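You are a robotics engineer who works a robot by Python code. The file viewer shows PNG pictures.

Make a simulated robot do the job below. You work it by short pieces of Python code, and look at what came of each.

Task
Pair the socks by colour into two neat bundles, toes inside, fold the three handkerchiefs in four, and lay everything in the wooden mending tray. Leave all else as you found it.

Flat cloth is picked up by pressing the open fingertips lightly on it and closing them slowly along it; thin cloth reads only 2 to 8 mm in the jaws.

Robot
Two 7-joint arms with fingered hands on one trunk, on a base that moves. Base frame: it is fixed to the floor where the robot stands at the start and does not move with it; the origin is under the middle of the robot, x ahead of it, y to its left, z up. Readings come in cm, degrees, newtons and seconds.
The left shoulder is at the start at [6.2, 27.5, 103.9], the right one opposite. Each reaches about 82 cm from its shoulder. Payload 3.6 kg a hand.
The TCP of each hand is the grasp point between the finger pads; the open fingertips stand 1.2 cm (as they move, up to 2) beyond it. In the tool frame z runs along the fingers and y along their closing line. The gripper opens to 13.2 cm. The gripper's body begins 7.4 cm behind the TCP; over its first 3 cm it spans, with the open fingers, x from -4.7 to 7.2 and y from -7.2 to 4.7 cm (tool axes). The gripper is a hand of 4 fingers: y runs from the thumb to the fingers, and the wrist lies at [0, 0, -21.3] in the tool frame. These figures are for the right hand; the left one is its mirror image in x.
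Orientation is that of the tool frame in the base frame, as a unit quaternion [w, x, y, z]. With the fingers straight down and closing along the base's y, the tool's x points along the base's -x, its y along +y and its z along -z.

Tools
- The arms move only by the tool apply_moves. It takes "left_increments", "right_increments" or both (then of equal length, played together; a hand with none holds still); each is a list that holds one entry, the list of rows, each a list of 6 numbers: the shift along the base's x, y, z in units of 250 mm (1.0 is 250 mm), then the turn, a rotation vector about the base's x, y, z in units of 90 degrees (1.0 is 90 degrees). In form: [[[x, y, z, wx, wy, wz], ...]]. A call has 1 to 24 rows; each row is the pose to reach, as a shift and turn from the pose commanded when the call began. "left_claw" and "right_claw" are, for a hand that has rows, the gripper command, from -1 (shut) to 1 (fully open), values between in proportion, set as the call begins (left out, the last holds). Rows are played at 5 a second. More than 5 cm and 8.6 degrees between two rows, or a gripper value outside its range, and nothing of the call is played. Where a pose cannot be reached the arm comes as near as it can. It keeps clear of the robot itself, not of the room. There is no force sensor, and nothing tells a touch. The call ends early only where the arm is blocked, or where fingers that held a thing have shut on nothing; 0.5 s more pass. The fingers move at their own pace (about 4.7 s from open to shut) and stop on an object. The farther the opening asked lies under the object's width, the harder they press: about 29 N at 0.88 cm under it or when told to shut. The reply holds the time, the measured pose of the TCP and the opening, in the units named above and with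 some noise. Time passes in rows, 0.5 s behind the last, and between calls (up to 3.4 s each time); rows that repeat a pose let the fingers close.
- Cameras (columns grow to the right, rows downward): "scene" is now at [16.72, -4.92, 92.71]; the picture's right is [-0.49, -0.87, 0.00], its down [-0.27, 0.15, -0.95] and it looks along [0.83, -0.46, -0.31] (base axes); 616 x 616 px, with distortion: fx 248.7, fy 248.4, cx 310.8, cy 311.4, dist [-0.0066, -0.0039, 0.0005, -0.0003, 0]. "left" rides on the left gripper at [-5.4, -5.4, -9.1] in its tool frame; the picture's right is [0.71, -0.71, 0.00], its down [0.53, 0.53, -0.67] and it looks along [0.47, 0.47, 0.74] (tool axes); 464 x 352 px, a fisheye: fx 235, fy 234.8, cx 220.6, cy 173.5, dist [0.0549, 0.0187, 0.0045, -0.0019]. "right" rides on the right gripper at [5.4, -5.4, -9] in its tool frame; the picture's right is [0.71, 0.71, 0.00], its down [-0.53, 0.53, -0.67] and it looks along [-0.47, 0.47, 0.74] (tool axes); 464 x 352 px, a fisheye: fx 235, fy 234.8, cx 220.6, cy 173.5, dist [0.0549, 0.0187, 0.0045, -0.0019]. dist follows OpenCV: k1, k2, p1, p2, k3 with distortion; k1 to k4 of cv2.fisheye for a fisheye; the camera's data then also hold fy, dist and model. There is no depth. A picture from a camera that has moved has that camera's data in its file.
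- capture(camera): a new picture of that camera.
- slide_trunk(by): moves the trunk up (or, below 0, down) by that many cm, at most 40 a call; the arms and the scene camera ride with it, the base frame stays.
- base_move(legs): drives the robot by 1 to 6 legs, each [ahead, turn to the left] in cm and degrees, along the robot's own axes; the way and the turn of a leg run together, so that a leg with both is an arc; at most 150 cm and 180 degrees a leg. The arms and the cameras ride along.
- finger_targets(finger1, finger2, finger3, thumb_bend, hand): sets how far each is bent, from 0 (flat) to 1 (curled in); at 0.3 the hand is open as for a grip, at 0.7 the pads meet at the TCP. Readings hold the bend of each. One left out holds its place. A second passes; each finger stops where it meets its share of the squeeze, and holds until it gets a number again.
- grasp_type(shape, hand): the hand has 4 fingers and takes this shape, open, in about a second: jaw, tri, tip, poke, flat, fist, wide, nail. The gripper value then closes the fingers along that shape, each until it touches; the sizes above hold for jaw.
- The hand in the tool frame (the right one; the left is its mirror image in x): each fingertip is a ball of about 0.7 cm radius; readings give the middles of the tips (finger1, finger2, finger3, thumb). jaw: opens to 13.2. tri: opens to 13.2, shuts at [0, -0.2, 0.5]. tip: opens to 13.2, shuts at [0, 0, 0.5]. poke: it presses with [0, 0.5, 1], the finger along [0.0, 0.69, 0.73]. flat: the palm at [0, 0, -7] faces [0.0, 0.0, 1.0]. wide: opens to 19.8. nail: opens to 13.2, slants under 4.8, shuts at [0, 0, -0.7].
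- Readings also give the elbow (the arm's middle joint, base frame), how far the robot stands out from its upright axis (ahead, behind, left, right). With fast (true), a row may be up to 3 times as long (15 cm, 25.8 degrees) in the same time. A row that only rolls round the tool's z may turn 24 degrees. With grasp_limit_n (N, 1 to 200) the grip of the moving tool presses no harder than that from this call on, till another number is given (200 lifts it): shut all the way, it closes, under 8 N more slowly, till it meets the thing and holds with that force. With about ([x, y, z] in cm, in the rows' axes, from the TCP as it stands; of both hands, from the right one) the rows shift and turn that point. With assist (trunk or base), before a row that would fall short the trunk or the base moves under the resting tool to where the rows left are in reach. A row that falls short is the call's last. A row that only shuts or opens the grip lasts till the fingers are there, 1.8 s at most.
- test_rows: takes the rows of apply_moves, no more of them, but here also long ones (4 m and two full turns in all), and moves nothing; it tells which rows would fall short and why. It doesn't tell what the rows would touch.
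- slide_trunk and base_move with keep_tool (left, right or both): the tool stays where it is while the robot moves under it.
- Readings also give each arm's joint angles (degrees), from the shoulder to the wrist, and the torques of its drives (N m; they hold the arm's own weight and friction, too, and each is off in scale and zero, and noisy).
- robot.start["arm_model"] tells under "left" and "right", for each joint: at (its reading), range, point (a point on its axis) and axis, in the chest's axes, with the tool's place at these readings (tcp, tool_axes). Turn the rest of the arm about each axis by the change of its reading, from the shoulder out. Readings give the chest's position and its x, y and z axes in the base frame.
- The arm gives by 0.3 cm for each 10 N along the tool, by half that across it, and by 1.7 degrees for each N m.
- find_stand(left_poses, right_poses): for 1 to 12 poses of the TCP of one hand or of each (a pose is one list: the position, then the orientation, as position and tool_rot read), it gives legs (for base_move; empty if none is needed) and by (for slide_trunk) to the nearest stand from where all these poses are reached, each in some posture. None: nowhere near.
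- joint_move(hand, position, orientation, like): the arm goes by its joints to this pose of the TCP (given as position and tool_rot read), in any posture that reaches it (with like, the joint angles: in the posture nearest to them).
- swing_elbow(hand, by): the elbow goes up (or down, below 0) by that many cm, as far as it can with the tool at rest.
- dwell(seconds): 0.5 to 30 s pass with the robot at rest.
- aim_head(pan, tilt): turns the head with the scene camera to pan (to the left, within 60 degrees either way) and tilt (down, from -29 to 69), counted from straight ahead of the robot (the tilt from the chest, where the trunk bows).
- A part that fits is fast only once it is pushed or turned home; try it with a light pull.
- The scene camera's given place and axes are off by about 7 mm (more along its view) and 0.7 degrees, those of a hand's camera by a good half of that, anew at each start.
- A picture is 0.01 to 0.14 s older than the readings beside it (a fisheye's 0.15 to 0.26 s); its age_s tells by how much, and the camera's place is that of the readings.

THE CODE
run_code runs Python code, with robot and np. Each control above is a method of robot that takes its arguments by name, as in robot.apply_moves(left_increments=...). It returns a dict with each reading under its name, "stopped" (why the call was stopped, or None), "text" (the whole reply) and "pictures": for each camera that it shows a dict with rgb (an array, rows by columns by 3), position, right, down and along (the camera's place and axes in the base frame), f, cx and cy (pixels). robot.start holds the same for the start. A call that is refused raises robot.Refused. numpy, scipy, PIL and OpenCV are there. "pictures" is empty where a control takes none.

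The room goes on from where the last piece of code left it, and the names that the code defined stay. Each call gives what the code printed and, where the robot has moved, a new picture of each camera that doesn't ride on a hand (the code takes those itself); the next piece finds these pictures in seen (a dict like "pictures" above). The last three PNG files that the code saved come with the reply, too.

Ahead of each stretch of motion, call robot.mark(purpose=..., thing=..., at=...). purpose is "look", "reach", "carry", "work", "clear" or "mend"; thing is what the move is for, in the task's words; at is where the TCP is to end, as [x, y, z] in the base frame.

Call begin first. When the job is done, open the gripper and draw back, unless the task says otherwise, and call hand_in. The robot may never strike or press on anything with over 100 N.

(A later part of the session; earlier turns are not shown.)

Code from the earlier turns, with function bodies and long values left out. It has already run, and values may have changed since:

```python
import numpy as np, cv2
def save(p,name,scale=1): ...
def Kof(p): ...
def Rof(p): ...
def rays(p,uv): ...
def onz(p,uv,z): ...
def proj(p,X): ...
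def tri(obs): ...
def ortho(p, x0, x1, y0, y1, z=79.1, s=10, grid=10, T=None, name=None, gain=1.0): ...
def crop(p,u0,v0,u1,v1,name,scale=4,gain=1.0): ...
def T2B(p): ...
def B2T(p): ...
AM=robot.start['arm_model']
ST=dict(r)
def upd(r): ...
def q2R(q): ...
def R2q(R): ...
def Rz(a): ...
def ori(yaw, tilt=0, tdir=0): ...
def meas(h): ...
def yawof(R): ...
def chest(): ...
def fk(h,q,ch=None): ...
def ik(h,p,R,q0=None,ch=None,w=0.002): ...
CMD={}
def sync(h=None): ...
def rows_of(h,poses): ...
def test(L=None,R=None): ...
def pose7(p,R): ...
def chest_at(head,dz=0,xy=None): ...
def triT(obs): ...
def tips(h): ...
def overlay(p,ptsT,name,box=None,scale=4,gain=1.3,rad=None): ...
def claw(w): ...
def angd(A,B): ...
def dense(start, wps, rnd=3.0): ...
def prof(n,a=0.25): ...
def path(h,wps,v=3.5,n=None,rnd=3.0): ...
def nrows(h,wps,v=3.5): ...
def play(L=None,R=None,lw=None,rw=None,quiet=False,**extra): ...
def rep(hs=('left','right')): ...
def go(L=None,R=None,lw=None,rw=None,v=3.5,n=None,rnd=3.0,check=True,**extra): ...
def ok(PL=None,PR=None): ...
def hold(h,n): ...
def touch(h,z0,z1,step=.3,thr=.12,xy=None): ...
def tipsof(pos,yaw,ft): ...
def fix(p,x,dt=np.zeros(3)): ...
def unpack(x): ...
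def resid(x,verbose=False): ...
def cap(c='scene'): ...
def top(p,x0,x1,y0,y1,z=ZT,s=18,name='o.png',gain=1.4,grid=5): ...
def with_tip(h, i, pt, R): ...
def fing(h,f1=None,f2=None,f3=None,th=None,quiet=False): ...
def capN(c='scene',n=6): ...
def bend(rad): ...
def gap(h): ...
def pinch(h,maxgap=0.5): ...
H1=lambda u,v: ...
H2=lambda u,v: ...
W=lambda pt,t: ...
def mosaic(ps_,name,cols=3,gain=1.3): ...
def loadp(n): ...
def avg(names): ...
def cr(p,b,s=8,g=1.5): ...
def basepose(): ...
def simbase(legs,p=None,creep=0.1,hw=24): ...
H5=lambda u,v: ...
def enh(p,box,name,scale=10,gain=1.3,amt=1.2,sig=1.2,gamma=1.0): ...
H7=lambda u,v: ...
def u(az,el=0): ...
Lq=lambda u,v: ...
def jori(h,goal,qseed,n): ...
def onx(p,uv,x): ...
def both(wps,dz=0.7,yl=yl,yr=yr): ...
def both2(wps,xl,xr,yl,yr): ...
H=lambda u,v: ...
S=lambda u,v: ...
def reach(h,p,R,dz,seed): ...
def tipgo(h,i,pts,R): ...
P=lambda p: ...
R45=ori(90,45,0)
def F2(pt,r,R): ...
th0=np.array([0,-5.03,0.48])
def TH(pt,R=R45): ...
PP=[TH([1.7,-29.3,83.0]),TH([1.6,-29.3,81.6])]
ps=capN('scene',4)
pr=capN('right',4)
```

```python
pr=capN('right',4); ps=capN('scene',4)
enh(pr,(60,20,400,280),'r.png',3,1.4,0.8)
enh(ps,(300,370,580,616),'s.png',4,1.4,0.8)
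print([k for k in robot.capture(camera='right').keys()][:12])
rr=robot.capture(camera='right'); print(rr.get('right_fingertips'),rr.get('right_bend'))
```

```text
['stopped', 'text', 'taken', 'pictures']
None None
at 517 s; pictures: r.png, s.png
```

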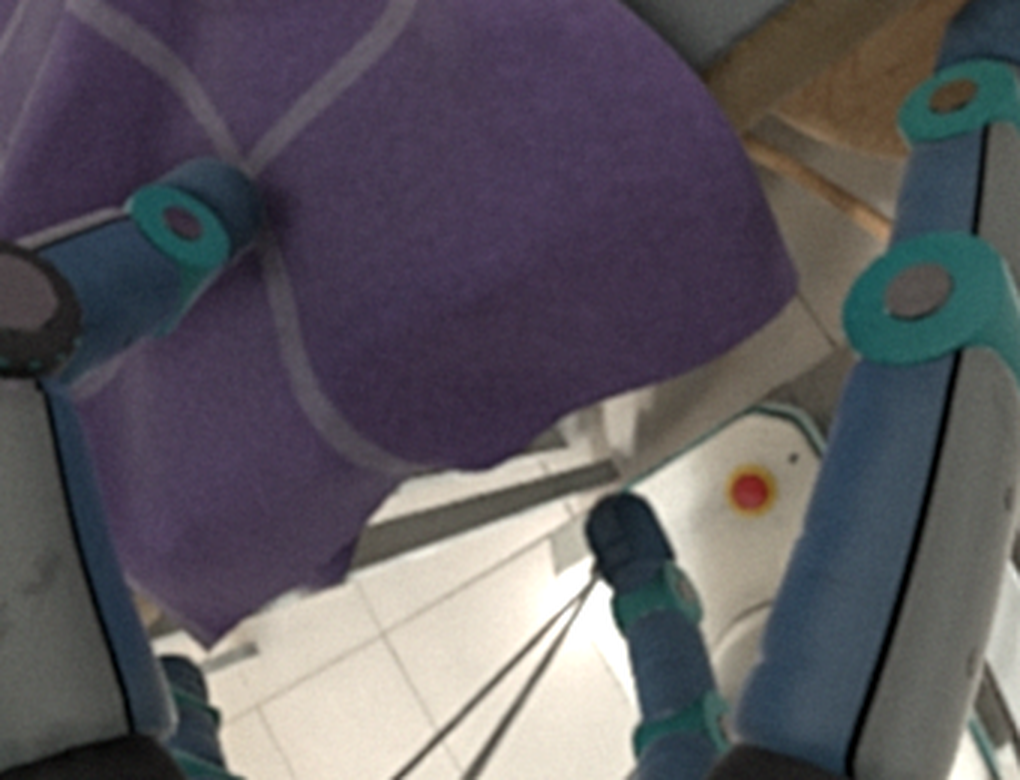

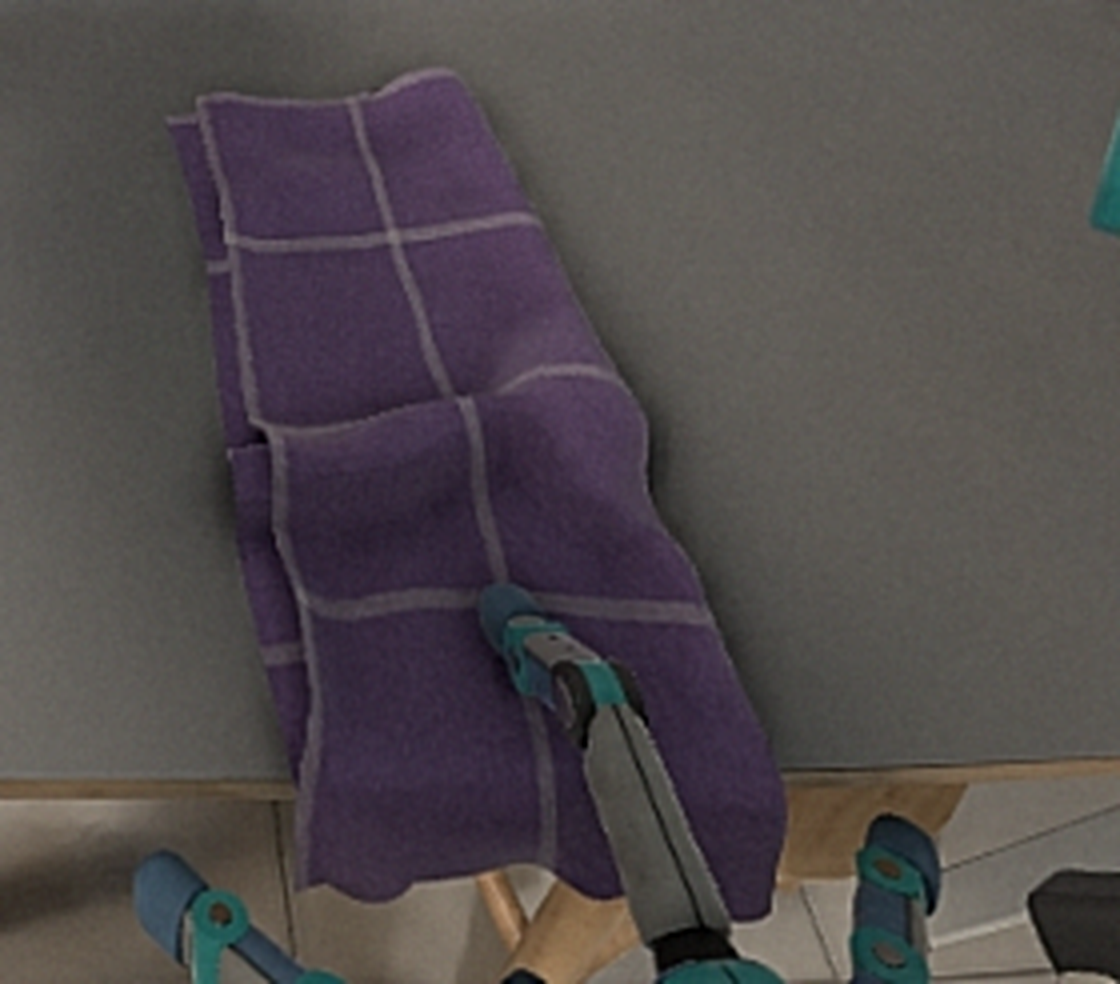

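```python
r=upd(robot.dwell(seconds=1.0)); print(ST['right_bend'],ST['right_fingertips']); print(r['text'][:1500])
```

```text
[0.08, 0.51, 0.06, 0.45] [[9.32, 0.02, -0.59], [-0.03, 3.55, 0.96], [-9.6, -0.06, -1.06], [0.0, -4.93, 0.53]]
t: 517.9
left_position: [66.89, 11.1, 98.95]
left_tool_rot: [0.008, -0.667, 0.725, -0.171]
left_width: 10.16
left_shape: tip
left_bend: [0.06, 0.39, 0.05, 0.39]
left_fingertips: [[-9.61, 0.04, -1.04], [0.05, 5.75, 0.49], [9.66, 0.01, -0.84], [-0.06, -5.61, 0.52]]
left_joint angles: [102.2, 67.4, -124.7, 120.9, -109.6, 33.8, 91.0]
left_joint torques: [10.57, 2.36, 4.78, 0.49, -0.2, -0.3, 0.03]
left_elbow: [55.2, 36.9, 138.2]
right_position: [37.77, -20.87, 77.68]
right_tool_rot: [0.24, -0.563, 0.728, -0.307]
right_width: 9.08
right_shape: fingers
right_bend: [0.08, 0.51, 0.06, 0.45]
right_fingertips: [[9.32, 0.02, -0.59], [-0.03, 3.55, 0.96], [-9.6, -0.06, -1.06], [0.0, -4.93, 0.53]]
right_joint angles: [65.2, -1.7, -142.3, 111.6, -164.3, 101.0, 164.2]
right_joint torques: [5.21, 1.31, 1.62, 2.0, 0.23, -1.6, 0.02]
right_elbow: [41.21, -30.79, 110.51]
trunk travel left (down, up): [-54.1, 13.4]
robot x, y, heading: [18.34, -3.25, -14.3]
stands out: [50.0, 25.0, 56.0, 35.0]
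chest position: [18.29, -3.28, 126.42]
chest axes: [[0.9682, -0.2501, -0.005], [0.2501, 0.9682, -0.0002], [0.0049, -0.0011, 1.0]]
head pan, tilt: [0.1, 35.0]
at 518 s; pictures: scene
```

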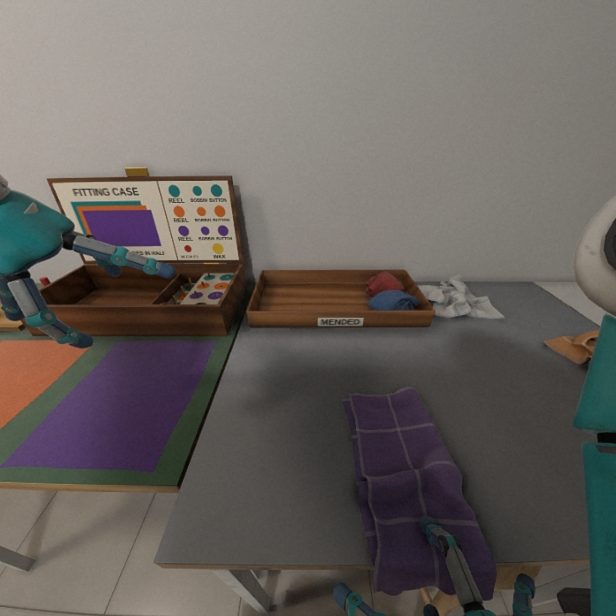

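```python
r=upd(robot.dwell(seconds=4.0)); print(ST['right_bend'],ST['right_fingertips']); print(np.round(tips('right'),2))
pr=capN('right',3); ps=capN('scene',3)
enh(pr,(60,20,400,280),'r.png',3,1.4,0.8)
enh(ps,(300,370,580,616),'s.png',4,1.4,0.8)
```

```text
[0.07, 0.7, 0.06, 0.45] [[9.42, 0.02, -0.74], [-0.05, 0.7, 0.48], [-9.6, -0.06, -1.06], [0.02, -4.9, 0.5]]
[[ -0.56 -38.67  78.15]
 [ -0.19 -29.19  76.85]
 [ -0.81 -19.65  78.51]
 [  3.73 -29.26  80.85]]
at 522 s; pictures: scene, r.png, s.png
```

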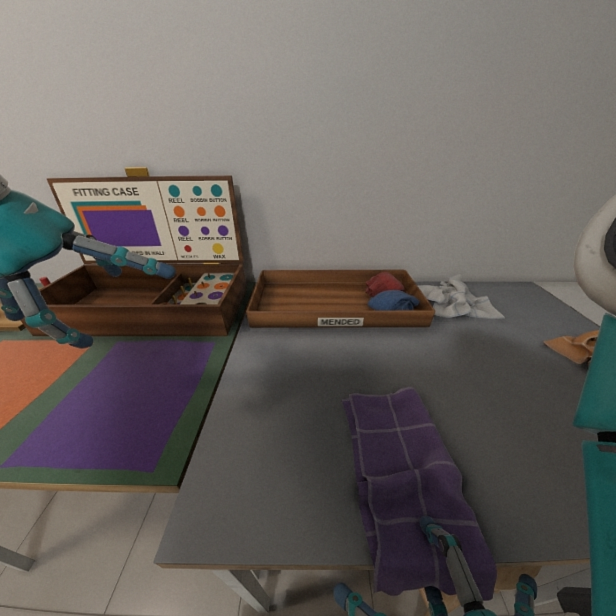

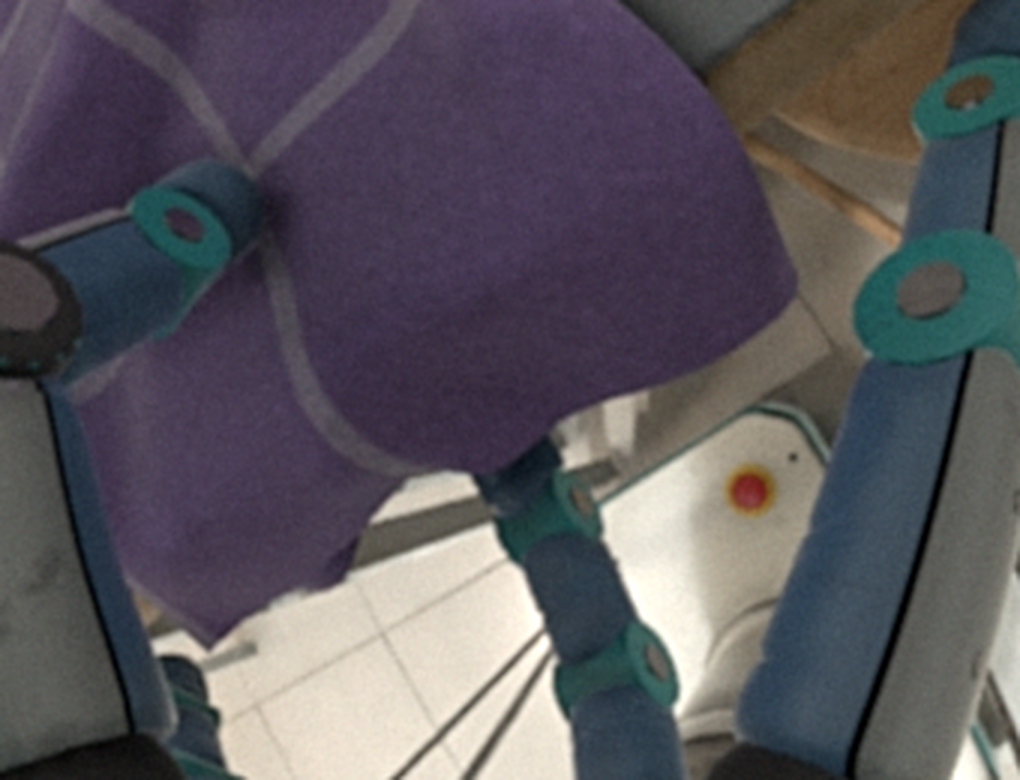

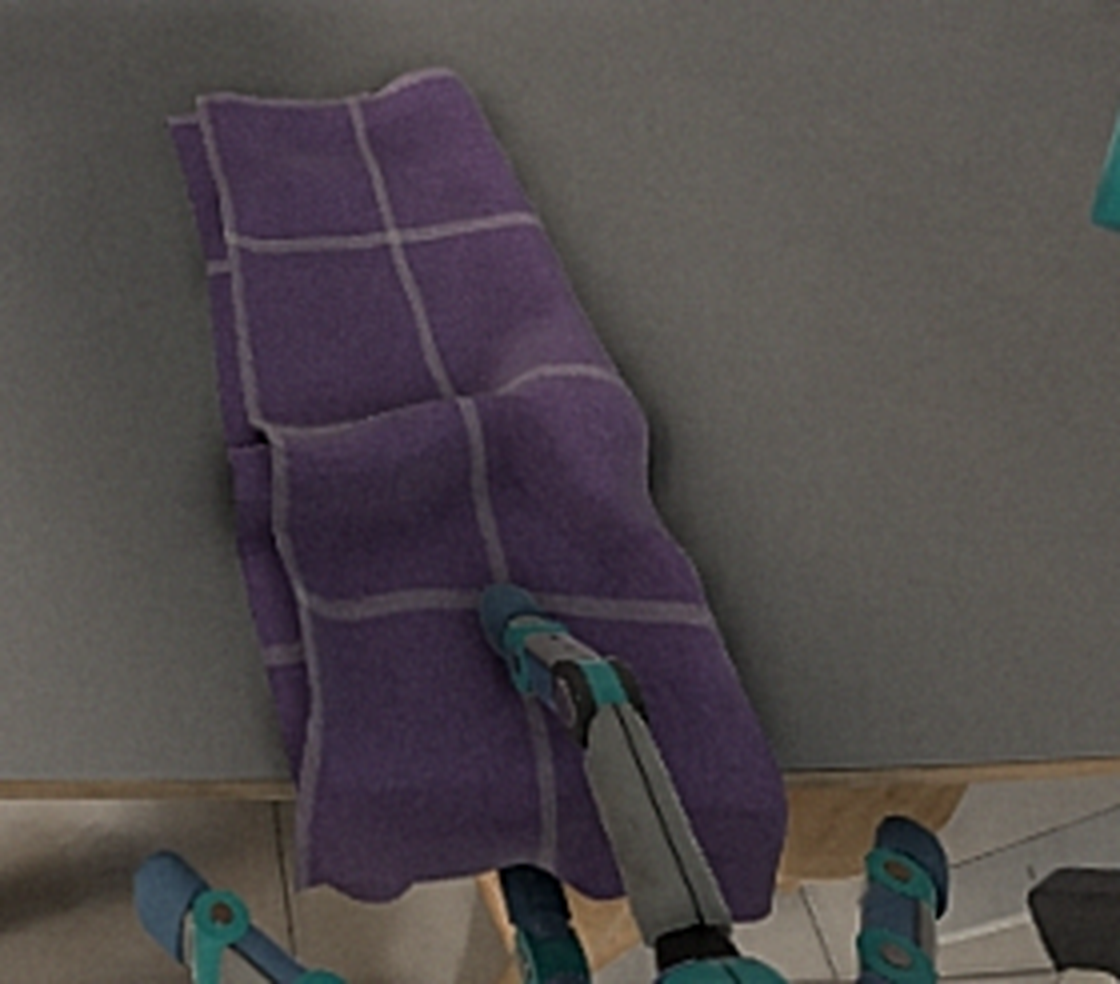

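```python
print(triT([(pr,(175,210)),(ps,(396,594))]))
th0=np.array([0,-4.92,0.5])
play(None,[TH([3.75,-29.3,80.72],ori(90,t,0)) for t in (41,36,31,26,21,17)])
print(np.round(tips('right'),2))
pr=capN('right',3); ps=capN('scene',3); pl=capN('left',3)
enh(pr,(60,20,400,280),'r.png',3,1.4,0.8)
enh(ps,(300,370,580,616),'s.png',4,1.4,0.8)
```

```text
(array([ -1.14, -25.29,  77.56]), array([0.23, 0.23]))
t=523.5 right p=[ -0.86 -29.28  79.87] err=[0.24 0.02 0.11] aerr=0.8 yaw=90 w=9.04 bend=[0.07, 0.7, 0.06, 0.47] tips=[-0.05, 0.7, 0.48],[0.01, -4.63, 0.54]
     q=[71.0, 18.3, -125.2, 122.8, -152.2, 75.5, 143.2] tq=[6.21, 1.56, 2.34, 2.33, 0.39, -1.14, -0.06]
[[ -1.12 -38.7   80.55]
 [ -1.38 -29.23  79.2 ]
 [ -1.1  -19.68  80.91]
 [  3.72 -29.3   80.77]]
at 523 s; pictures: scene, r.png, s.png
```

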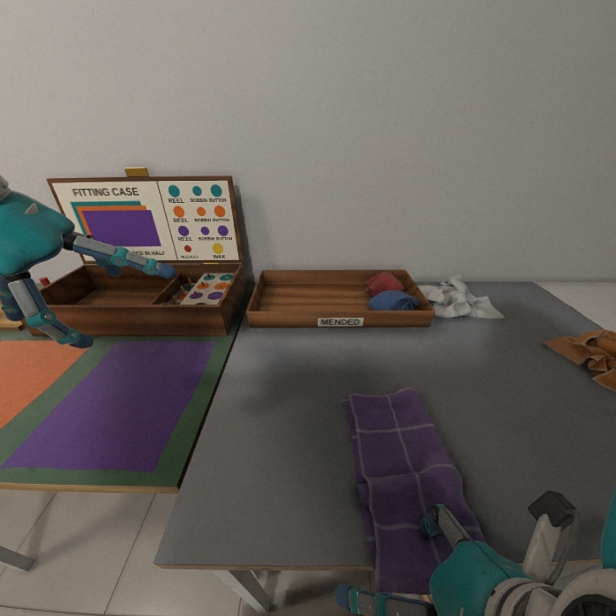

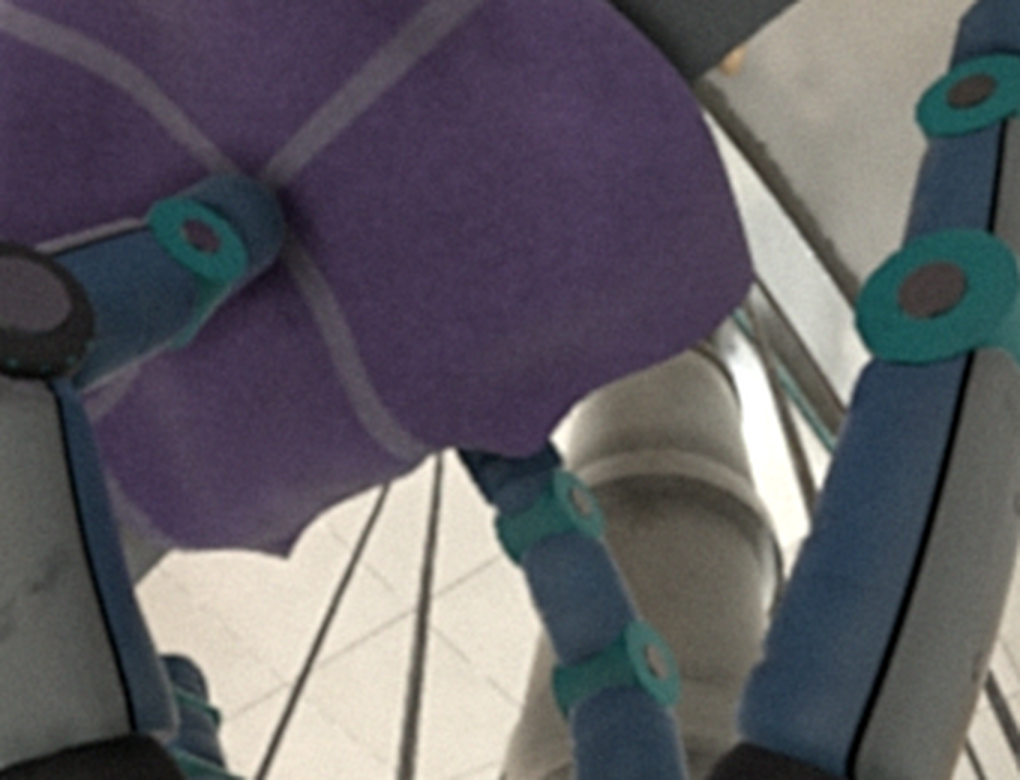

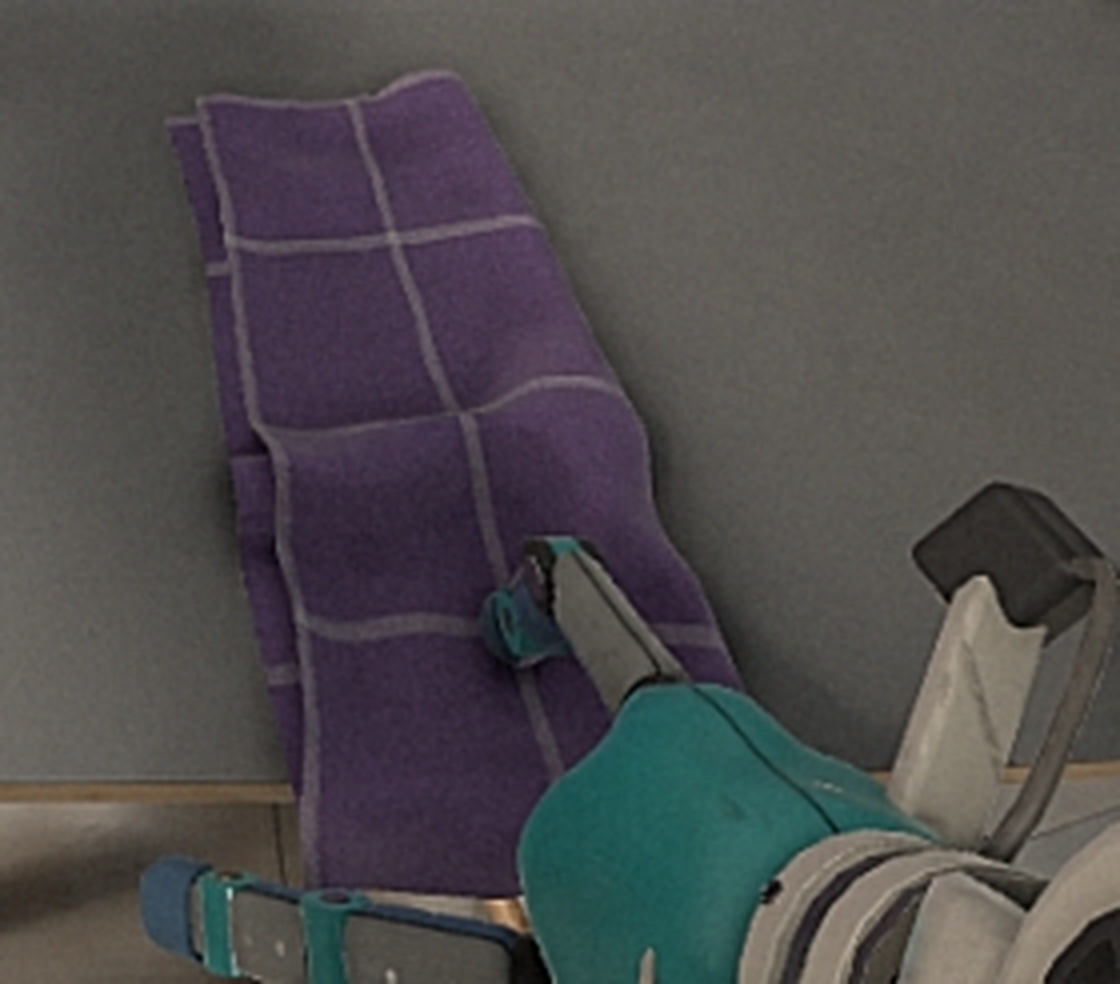

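```python
f2t=np.array([0,0.7,0.48])
def FF(pt,t): R_=ori(90,t,0); return (np.array(pt,float)-R_@f2t,R_)
PP=[FF([-1.7,-29.3,79.4],22),FF([-2.2,-29.3,79.5],28),FF([-2.7,-29.3,79.5],34),FF([-3.1,-29.3,79.4],40),FF([-3.3,-29.3,79.3],45)]
if ok(None,PP): play(None,PP)
pr=capN('right',3); ps=capN('scene',3)
enh(pr,(60,20,400,280),'r.png',3,1.4,0.8)
enh(ps,(300,370,580,616),'s.png',4,1.4,0.8)
```

```text
t=524.9 right p=[ -3.02 -29.31  80.05] err=[ 0.12 -0.01 -0.08] aerr=0.4 yaw=90 w=8.84 bend=[0.07, 0.7, 0.06, 0.49] tips=[-0.05, 0.7, 0.48],[-0.03, -4.12, 0.48]
     q=[63.8, -1.7, -140.4, 118.1, -164.1, 108.2, 164.0] tq=[5.65, 0.25, 2.58, 2.52, 0.02, 0.59, -0.05]
at 526 s; pictures: scene, r.png, s.png
```

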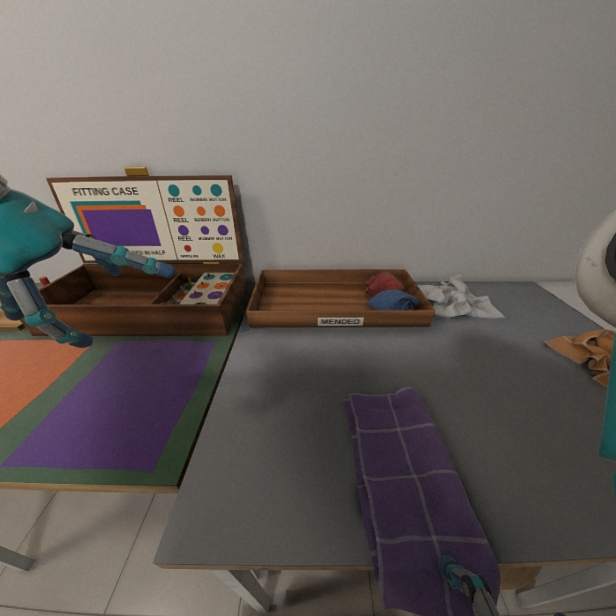

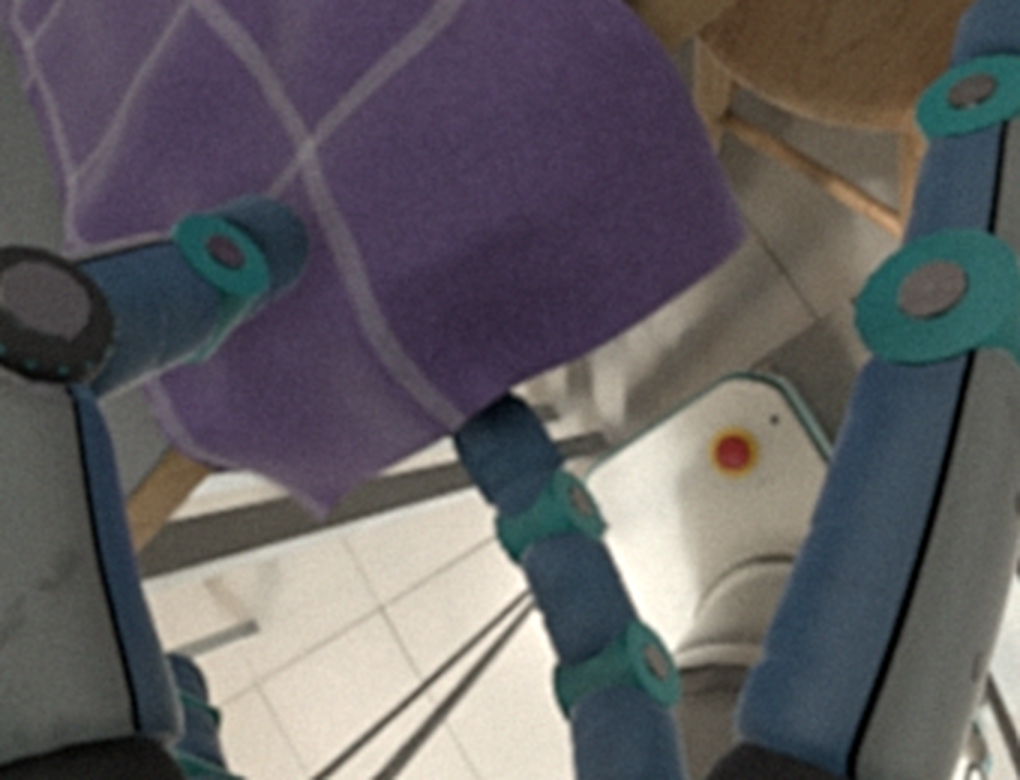

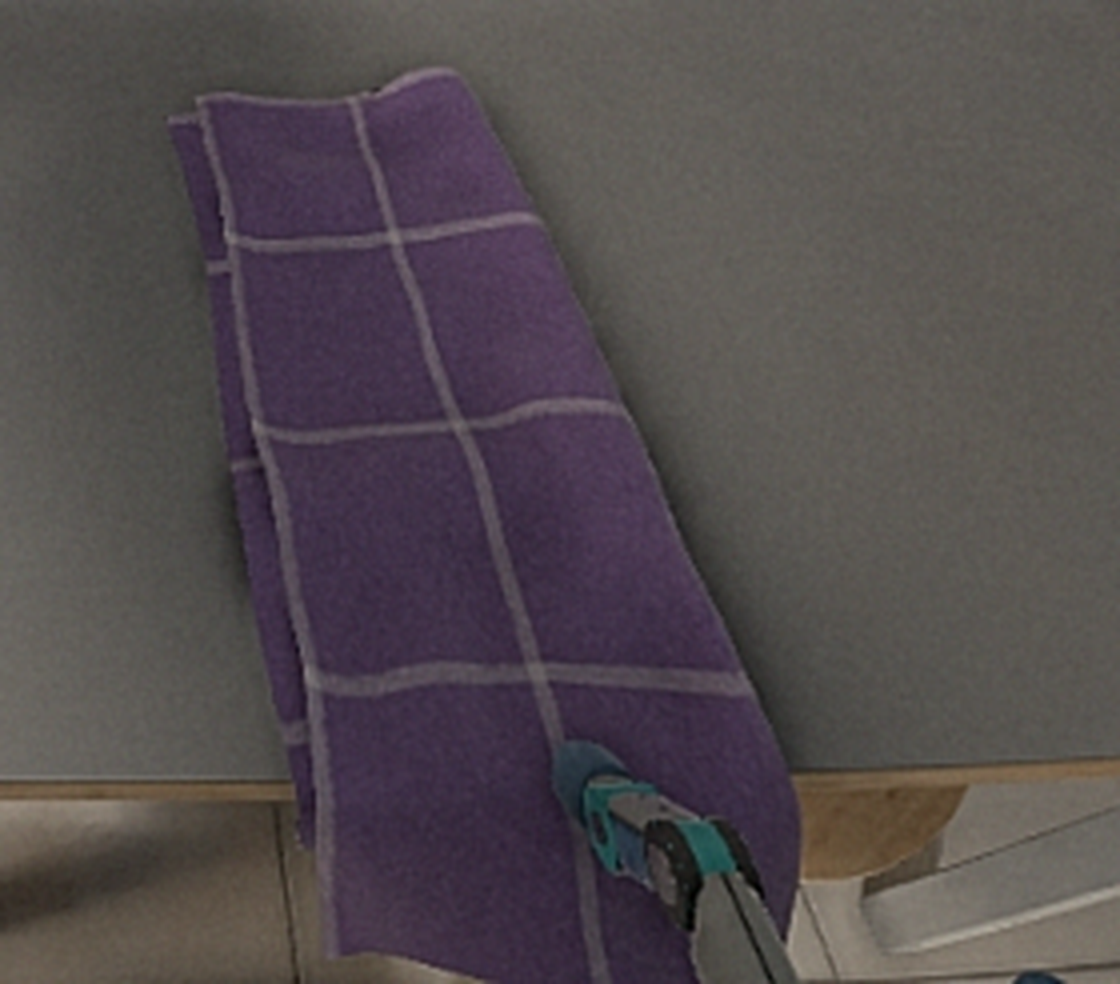

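```python
Y=-29.4
PP=[FF([x,Y,z],45) for x,z in [(-4.4,78.3),(-4.6,76),(-3.8,73.8),(-1.5,73.2),(0.5,73.2),(1.9,73.3)]]
print(test(None,PP).split('\n')[:2])
q=np.array(ST['right_joint angles'])
for p,R_ in PP:
    q,e,a=ik('right',np.array(p,float),R_,q0=q); print(np.round(q),round(e,1),round(a,1))
print(AM['right']['range'])
print(np.round(B2T(onz(ps,(300+295/4,370+735/4),80.1)),1))
```

```text
['every row is in reach', 'right fingertips at the last pose, as now bent (base frame): [[37.0, -30.6, 74.5], [39.7, -21.6, 73.2], [41.6, -12.2, 74.8], [43.0, -22.4, 76.6]]']
[  63.   -5. -143.  116. -162.  108.  167.] 0.0 0.0
[  61.   -6. -145.  111. -162.  105.  167.] 0.1 0.3
[  60.   -6. -145.  106. -162.  101.  166.] 0.6 1.4
[  62.   -5. -145.  104. -162.   97.  165.] 0.5 1.4
[  64.   -4. -145.  103. -162.   94.  165.] 0.4 1.1
[  66.   -4. -145.  103. -162.   92.  165.] 0.3 0.9
[[-66.0, 170.0], [-23.0, 147.0], [-147.0, 147.0], [2.0, 144.0], [-164.0, 164.0], [-115.0, 115.0], [-172.0, 172.0]]
[[  1.3 -23.2  80.1]]
at 526 s; pictures: scene
```

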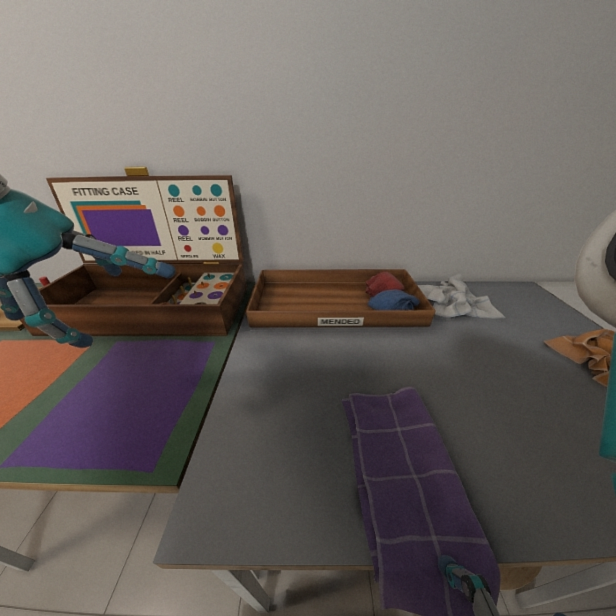

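```python
robot.mark(purpose='mend',thing='lilac handkerchief',at=list(T2B([2,Y,74.1])))
fing('right',th=0.03)
play(None,[FF([x,Y,z],t) for x,z,t in [(-4.3,78.6,44),(-4.8,77,43)]],quiet=True)
print(ST['right_fingertips'])
```

```text
right [0.07, 0.7, 0.06, 0.41] [[9.42, 0.02, -0.74], [-0.05, 0.7, 0.48], [-9.6, -0.06, -1.06], [0.04, -6.94, 0.11]]
[[9.42, 0.02, -0.74], [-0.05, 0.7, 0.48], [-9.6, -0.06, -1.06], [0.04, -7.97, -0.15]]
at 528 s; pictures: scene
```

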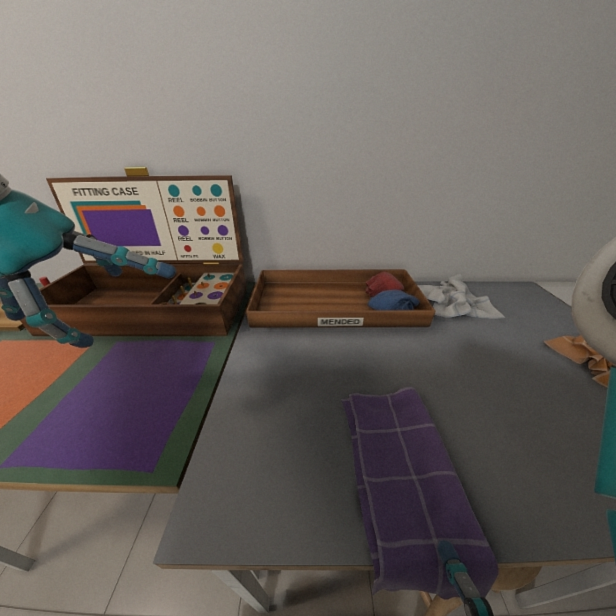

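```python
play(None,[FF([-5.0,Y,75.8],43),FF([-5.0,Y,74.8],43)],quiet=True)
print(ST['right_bend'],ST['right_fingertips']); print(np.round(tips('right'),2))
pr=capN('right',3); ps=capN('scene',3)
enh(pr,(40,0,400,260),'r.png',3,1.5,0.8)
overlay(pr,[[x,y,z] for x in (0.2,) for y in (-29.4,) for z in (80,79,78,77,76,75,74,73)],'r2.png',box=(40,0,400,260),scale=3)
print(np.round(B2T(pr['position']),1))
```

```text
[0.07, 0.7, 0.06, 0.31] [[9.42, 0.02, -0.74], [-0.05, 0.7, 0.48], [-9.6, -0.06, -1.06], [0.03, -9.43, -0.83]]
[[ -5.23 -38.82  75.95]
 [ -4.92 -29.35  74.63]
 [ -5.43 -19.81  76.31]
 [  1.59 -29.45  82.5 ]]
[ -7.3 -34.9  85.5]
at 530 s; pictures: scene, r.png, r2.png
```

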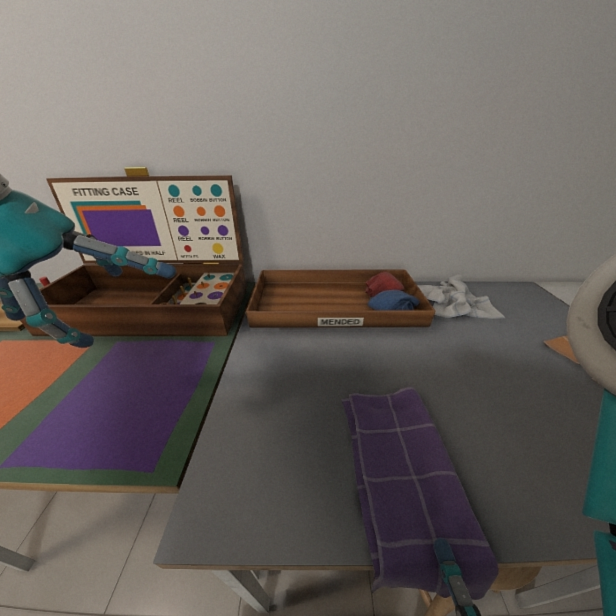

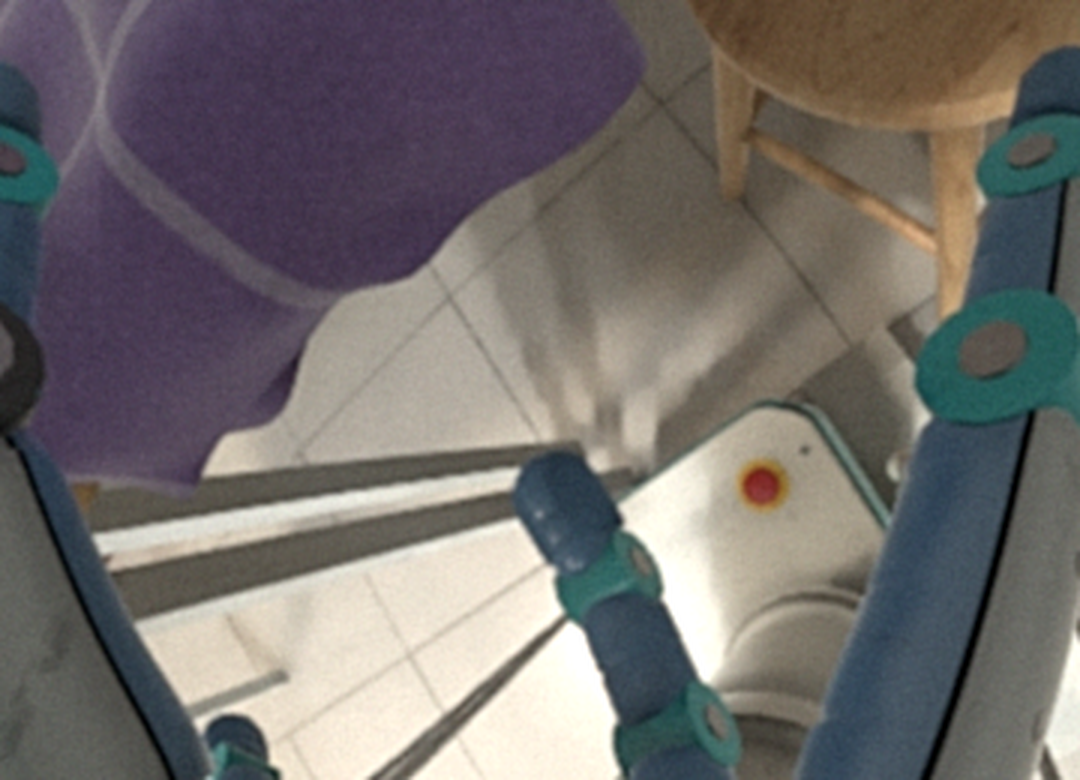

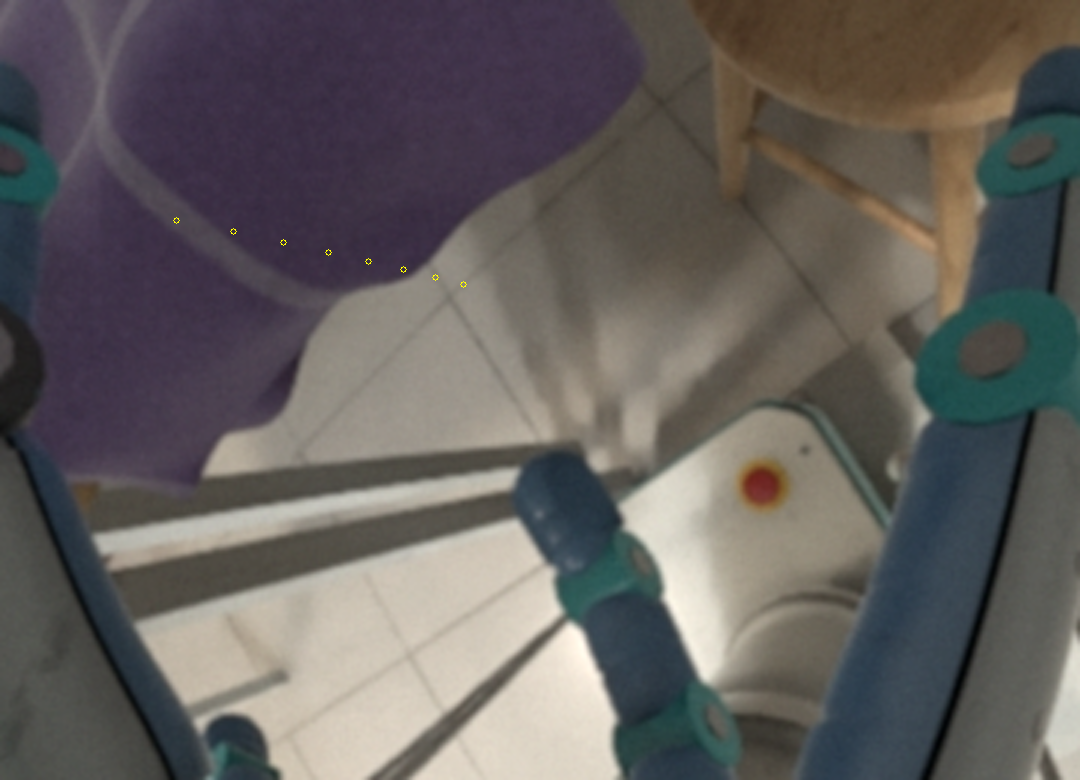

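```python
PP=[FF([x,Y,z],43) for x,z in [(-4.2,73.7),(-2.5,73.3),(-0.5,73.25),(1.2,73.25),(2.3,73.35)]]
if ok(None,PP): play(None,PP)
print(ST['right_fingertips']); print(np.round(tips('right'),2))
pr=capN('right',3); ps=capN('scene',3); pl=capN('left',3)
enh(pr,(0,0,464,352),'r.png',2,1.5,0.8)
enh(ps,(300,370,580,616),'s.png',4,1.4,0.8)
```

```text
t=531.6 right p=[  2.58 -29.37  74.07] err=[ 0.09  0.03 -0.11] aerr=0.2 yaw=90 w=12.4 bend=[0.07, 0.7, 0.06, 0.11] tips=[-0.05, 0.7, 0.48],[0.04, -10.19, -1.64]
     q=[65.6, -0.9, -144.1, 103.9, -164.6, 89.6, 163.7] tq=[6.69, 0.78, 2.36, 2.26, -0.06, 0.67, 0.05]
[[9.42, 0.02, -0.74], [-0.05, 0.7, 0.48], [-9.6, -0.06, -1.06], [0.04, -10.19, -1.64]]
[[  2.07 -38.79  74.56]
 [  2.39 -29.32  73.24]
 [  1.88 -19.77  74.92]
 [  8.9  -29.43  82.22]]
at 532 s; pictures: scene, r.png, s.png
```

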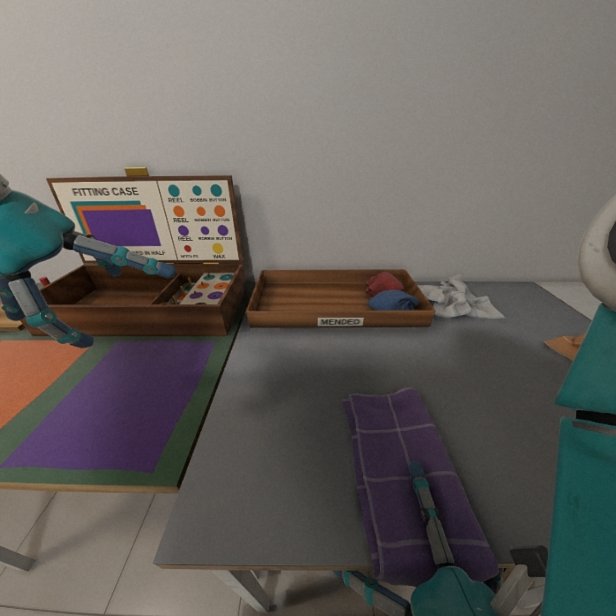

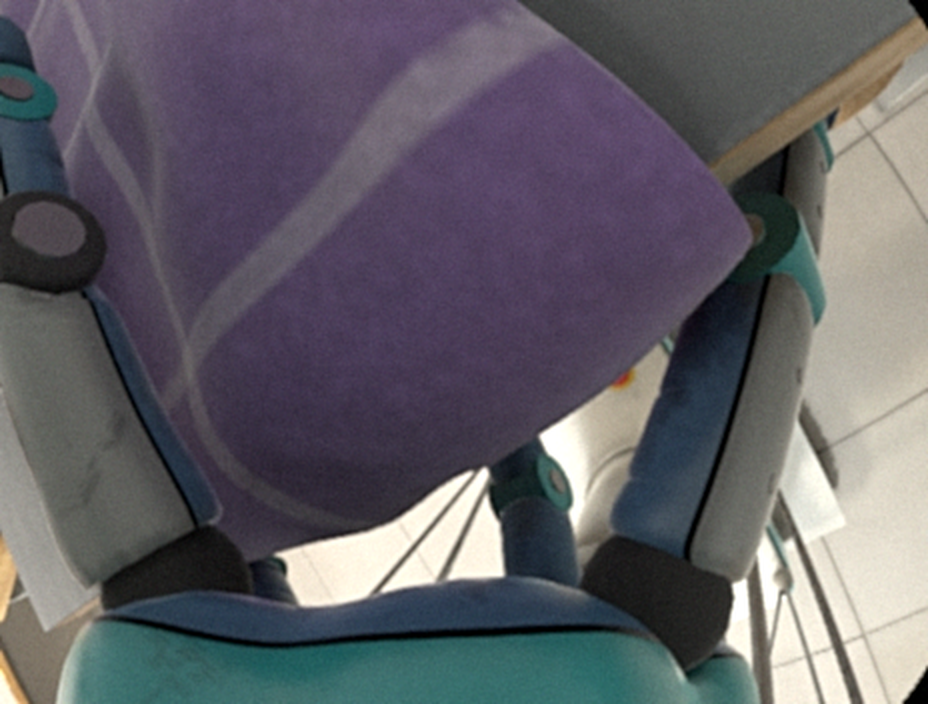

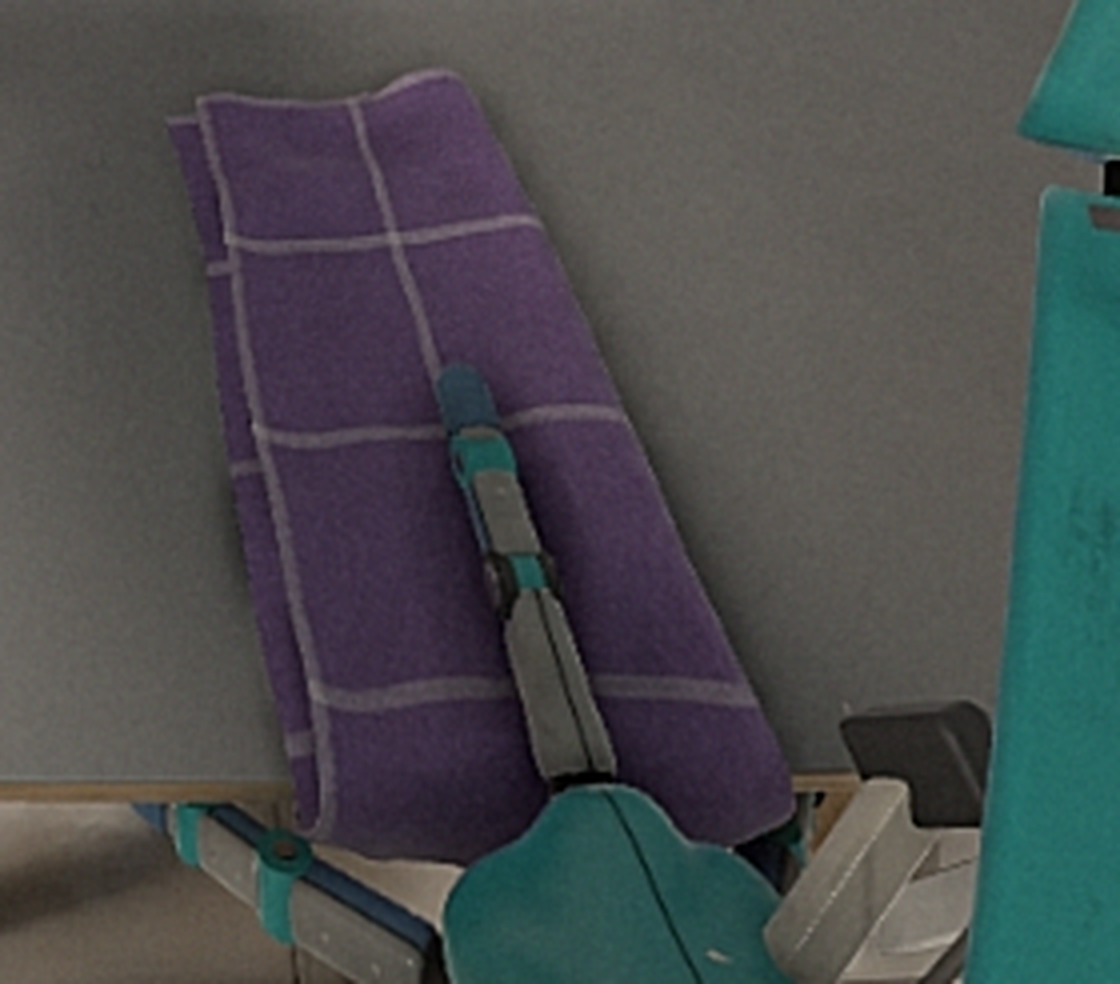

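```python
PP=[FF([x,Y,z],t) for x,z,t in [(2.3,74.0,43),(2.2,74.7,43),(1.4,75.1,43),(0.3,75.5,43),(-0.8,76.1,43),(-1.7,76.9,44),(-2.4,77.8,44),(-2.9,78.7,45),(-3.1,79.4,45)]]
if ok(None,PP): play(None,PP)
pr=capN('right',3); ps=capN('scene',3)
enh(pr,(40,20,400,280),'r.png',3,1.5,0.8)
enh(ps,(300,370,580,616),'s.png',4,1.4,0.8)
```

```text
t=534.0 right p=[ -2.82 -29.37  80.1 ] err=[ 0.13  0.03 -0.13] aerr=0.4 yaw=90 w=12.16 bend=[0.08, 0.7, 0.06, 0.22] tips=[-0.05, 0.7, 0.48],[0.03, -9.98, -1.33]
     q=[65.2, -2.6, -141.0, 118.2, -162.6, 107.1, 165.6] tq=[5.93, 0.46, 2.25, 2.59, -0.03, 0.51, 0.0]
at 534 s; pictures: scene, r.png, s.png
```

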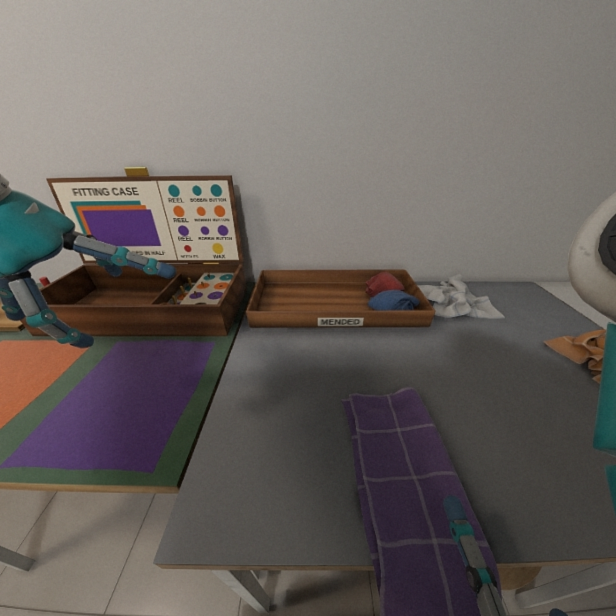

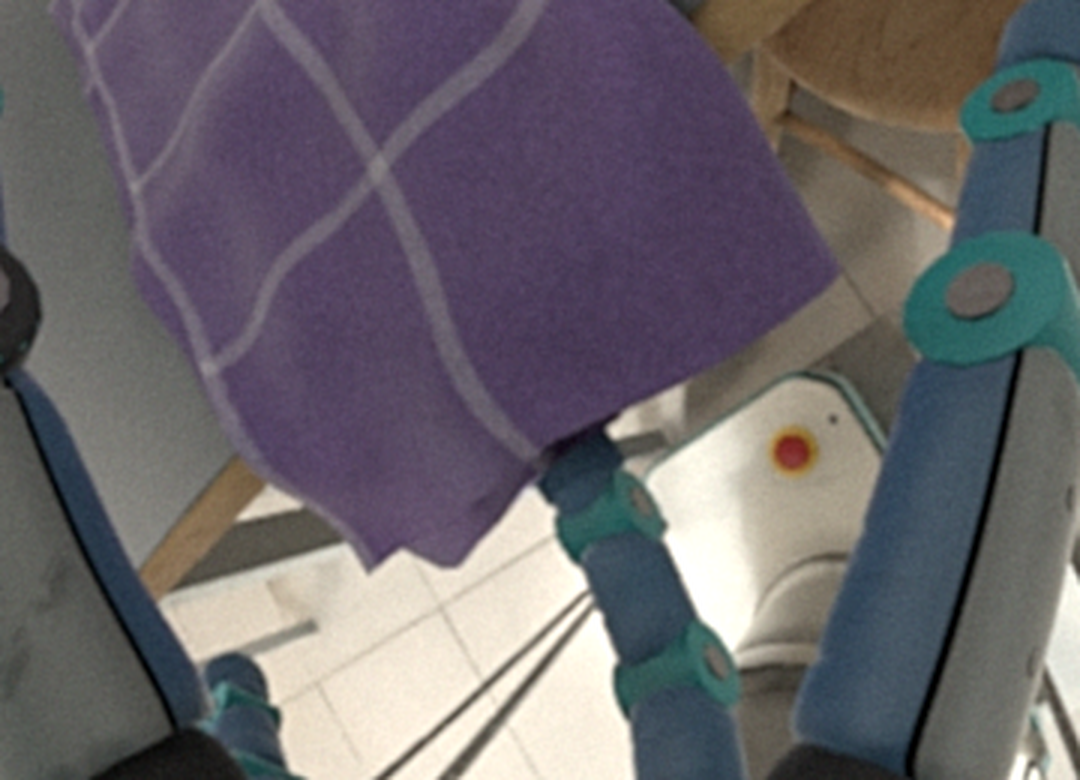

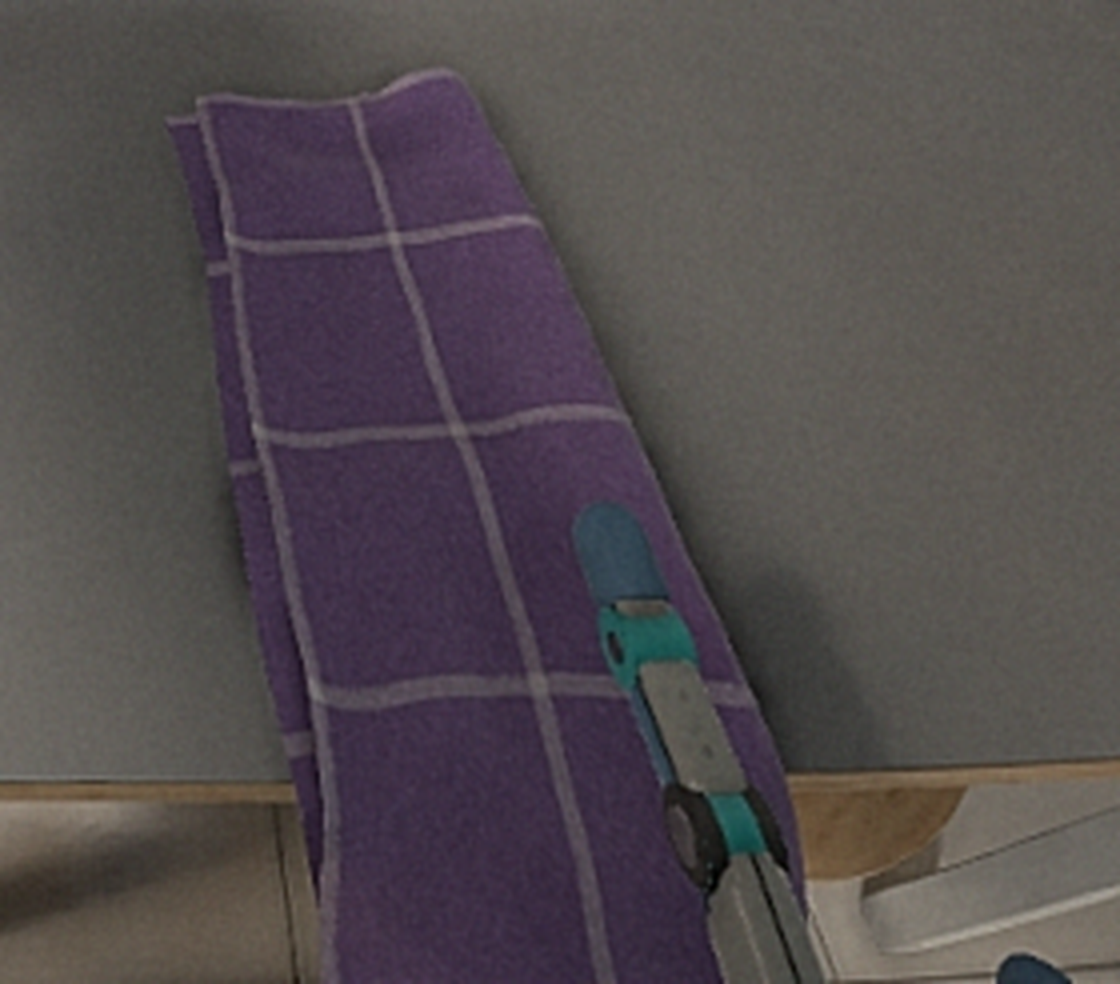

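```python
PP=[FF([x,Y,z],45) for x,z in [(-2.6,79.55),(-2.0,79.7),(-1.4,79.85),(-0.8,80.0)]]
if ok(None,PP): play(None,PP)
pr=capN('right',3); ps=capN('scene',3)
enh(pr,(100,60,360,280),'r.png',4,1.6,0.8)
enh(ps,(300,370,580,616),'s.png',4,1.4,0.8)
```

```text
t=535.1 right p=[ -0.51 -29.41  80.71] err=[ 0.13 -0.01 -0.12] aerr=0.4 yaw=90 w=12.4 bend=[0.08, 0.7, 0.06, 0.09] tips=[-0.05, 0.7, 0.48],[-0.02, -10.33, -1.57]
     q=[68.5, -0.2, -139.6, 118.9, -162.6, 104.1, 164.4] tq=[6.27, 1.05, 2.36, 2.22, -0.11, 0.55, -0.04]
at 535 s; pictures: scene, r.png, s.png
```

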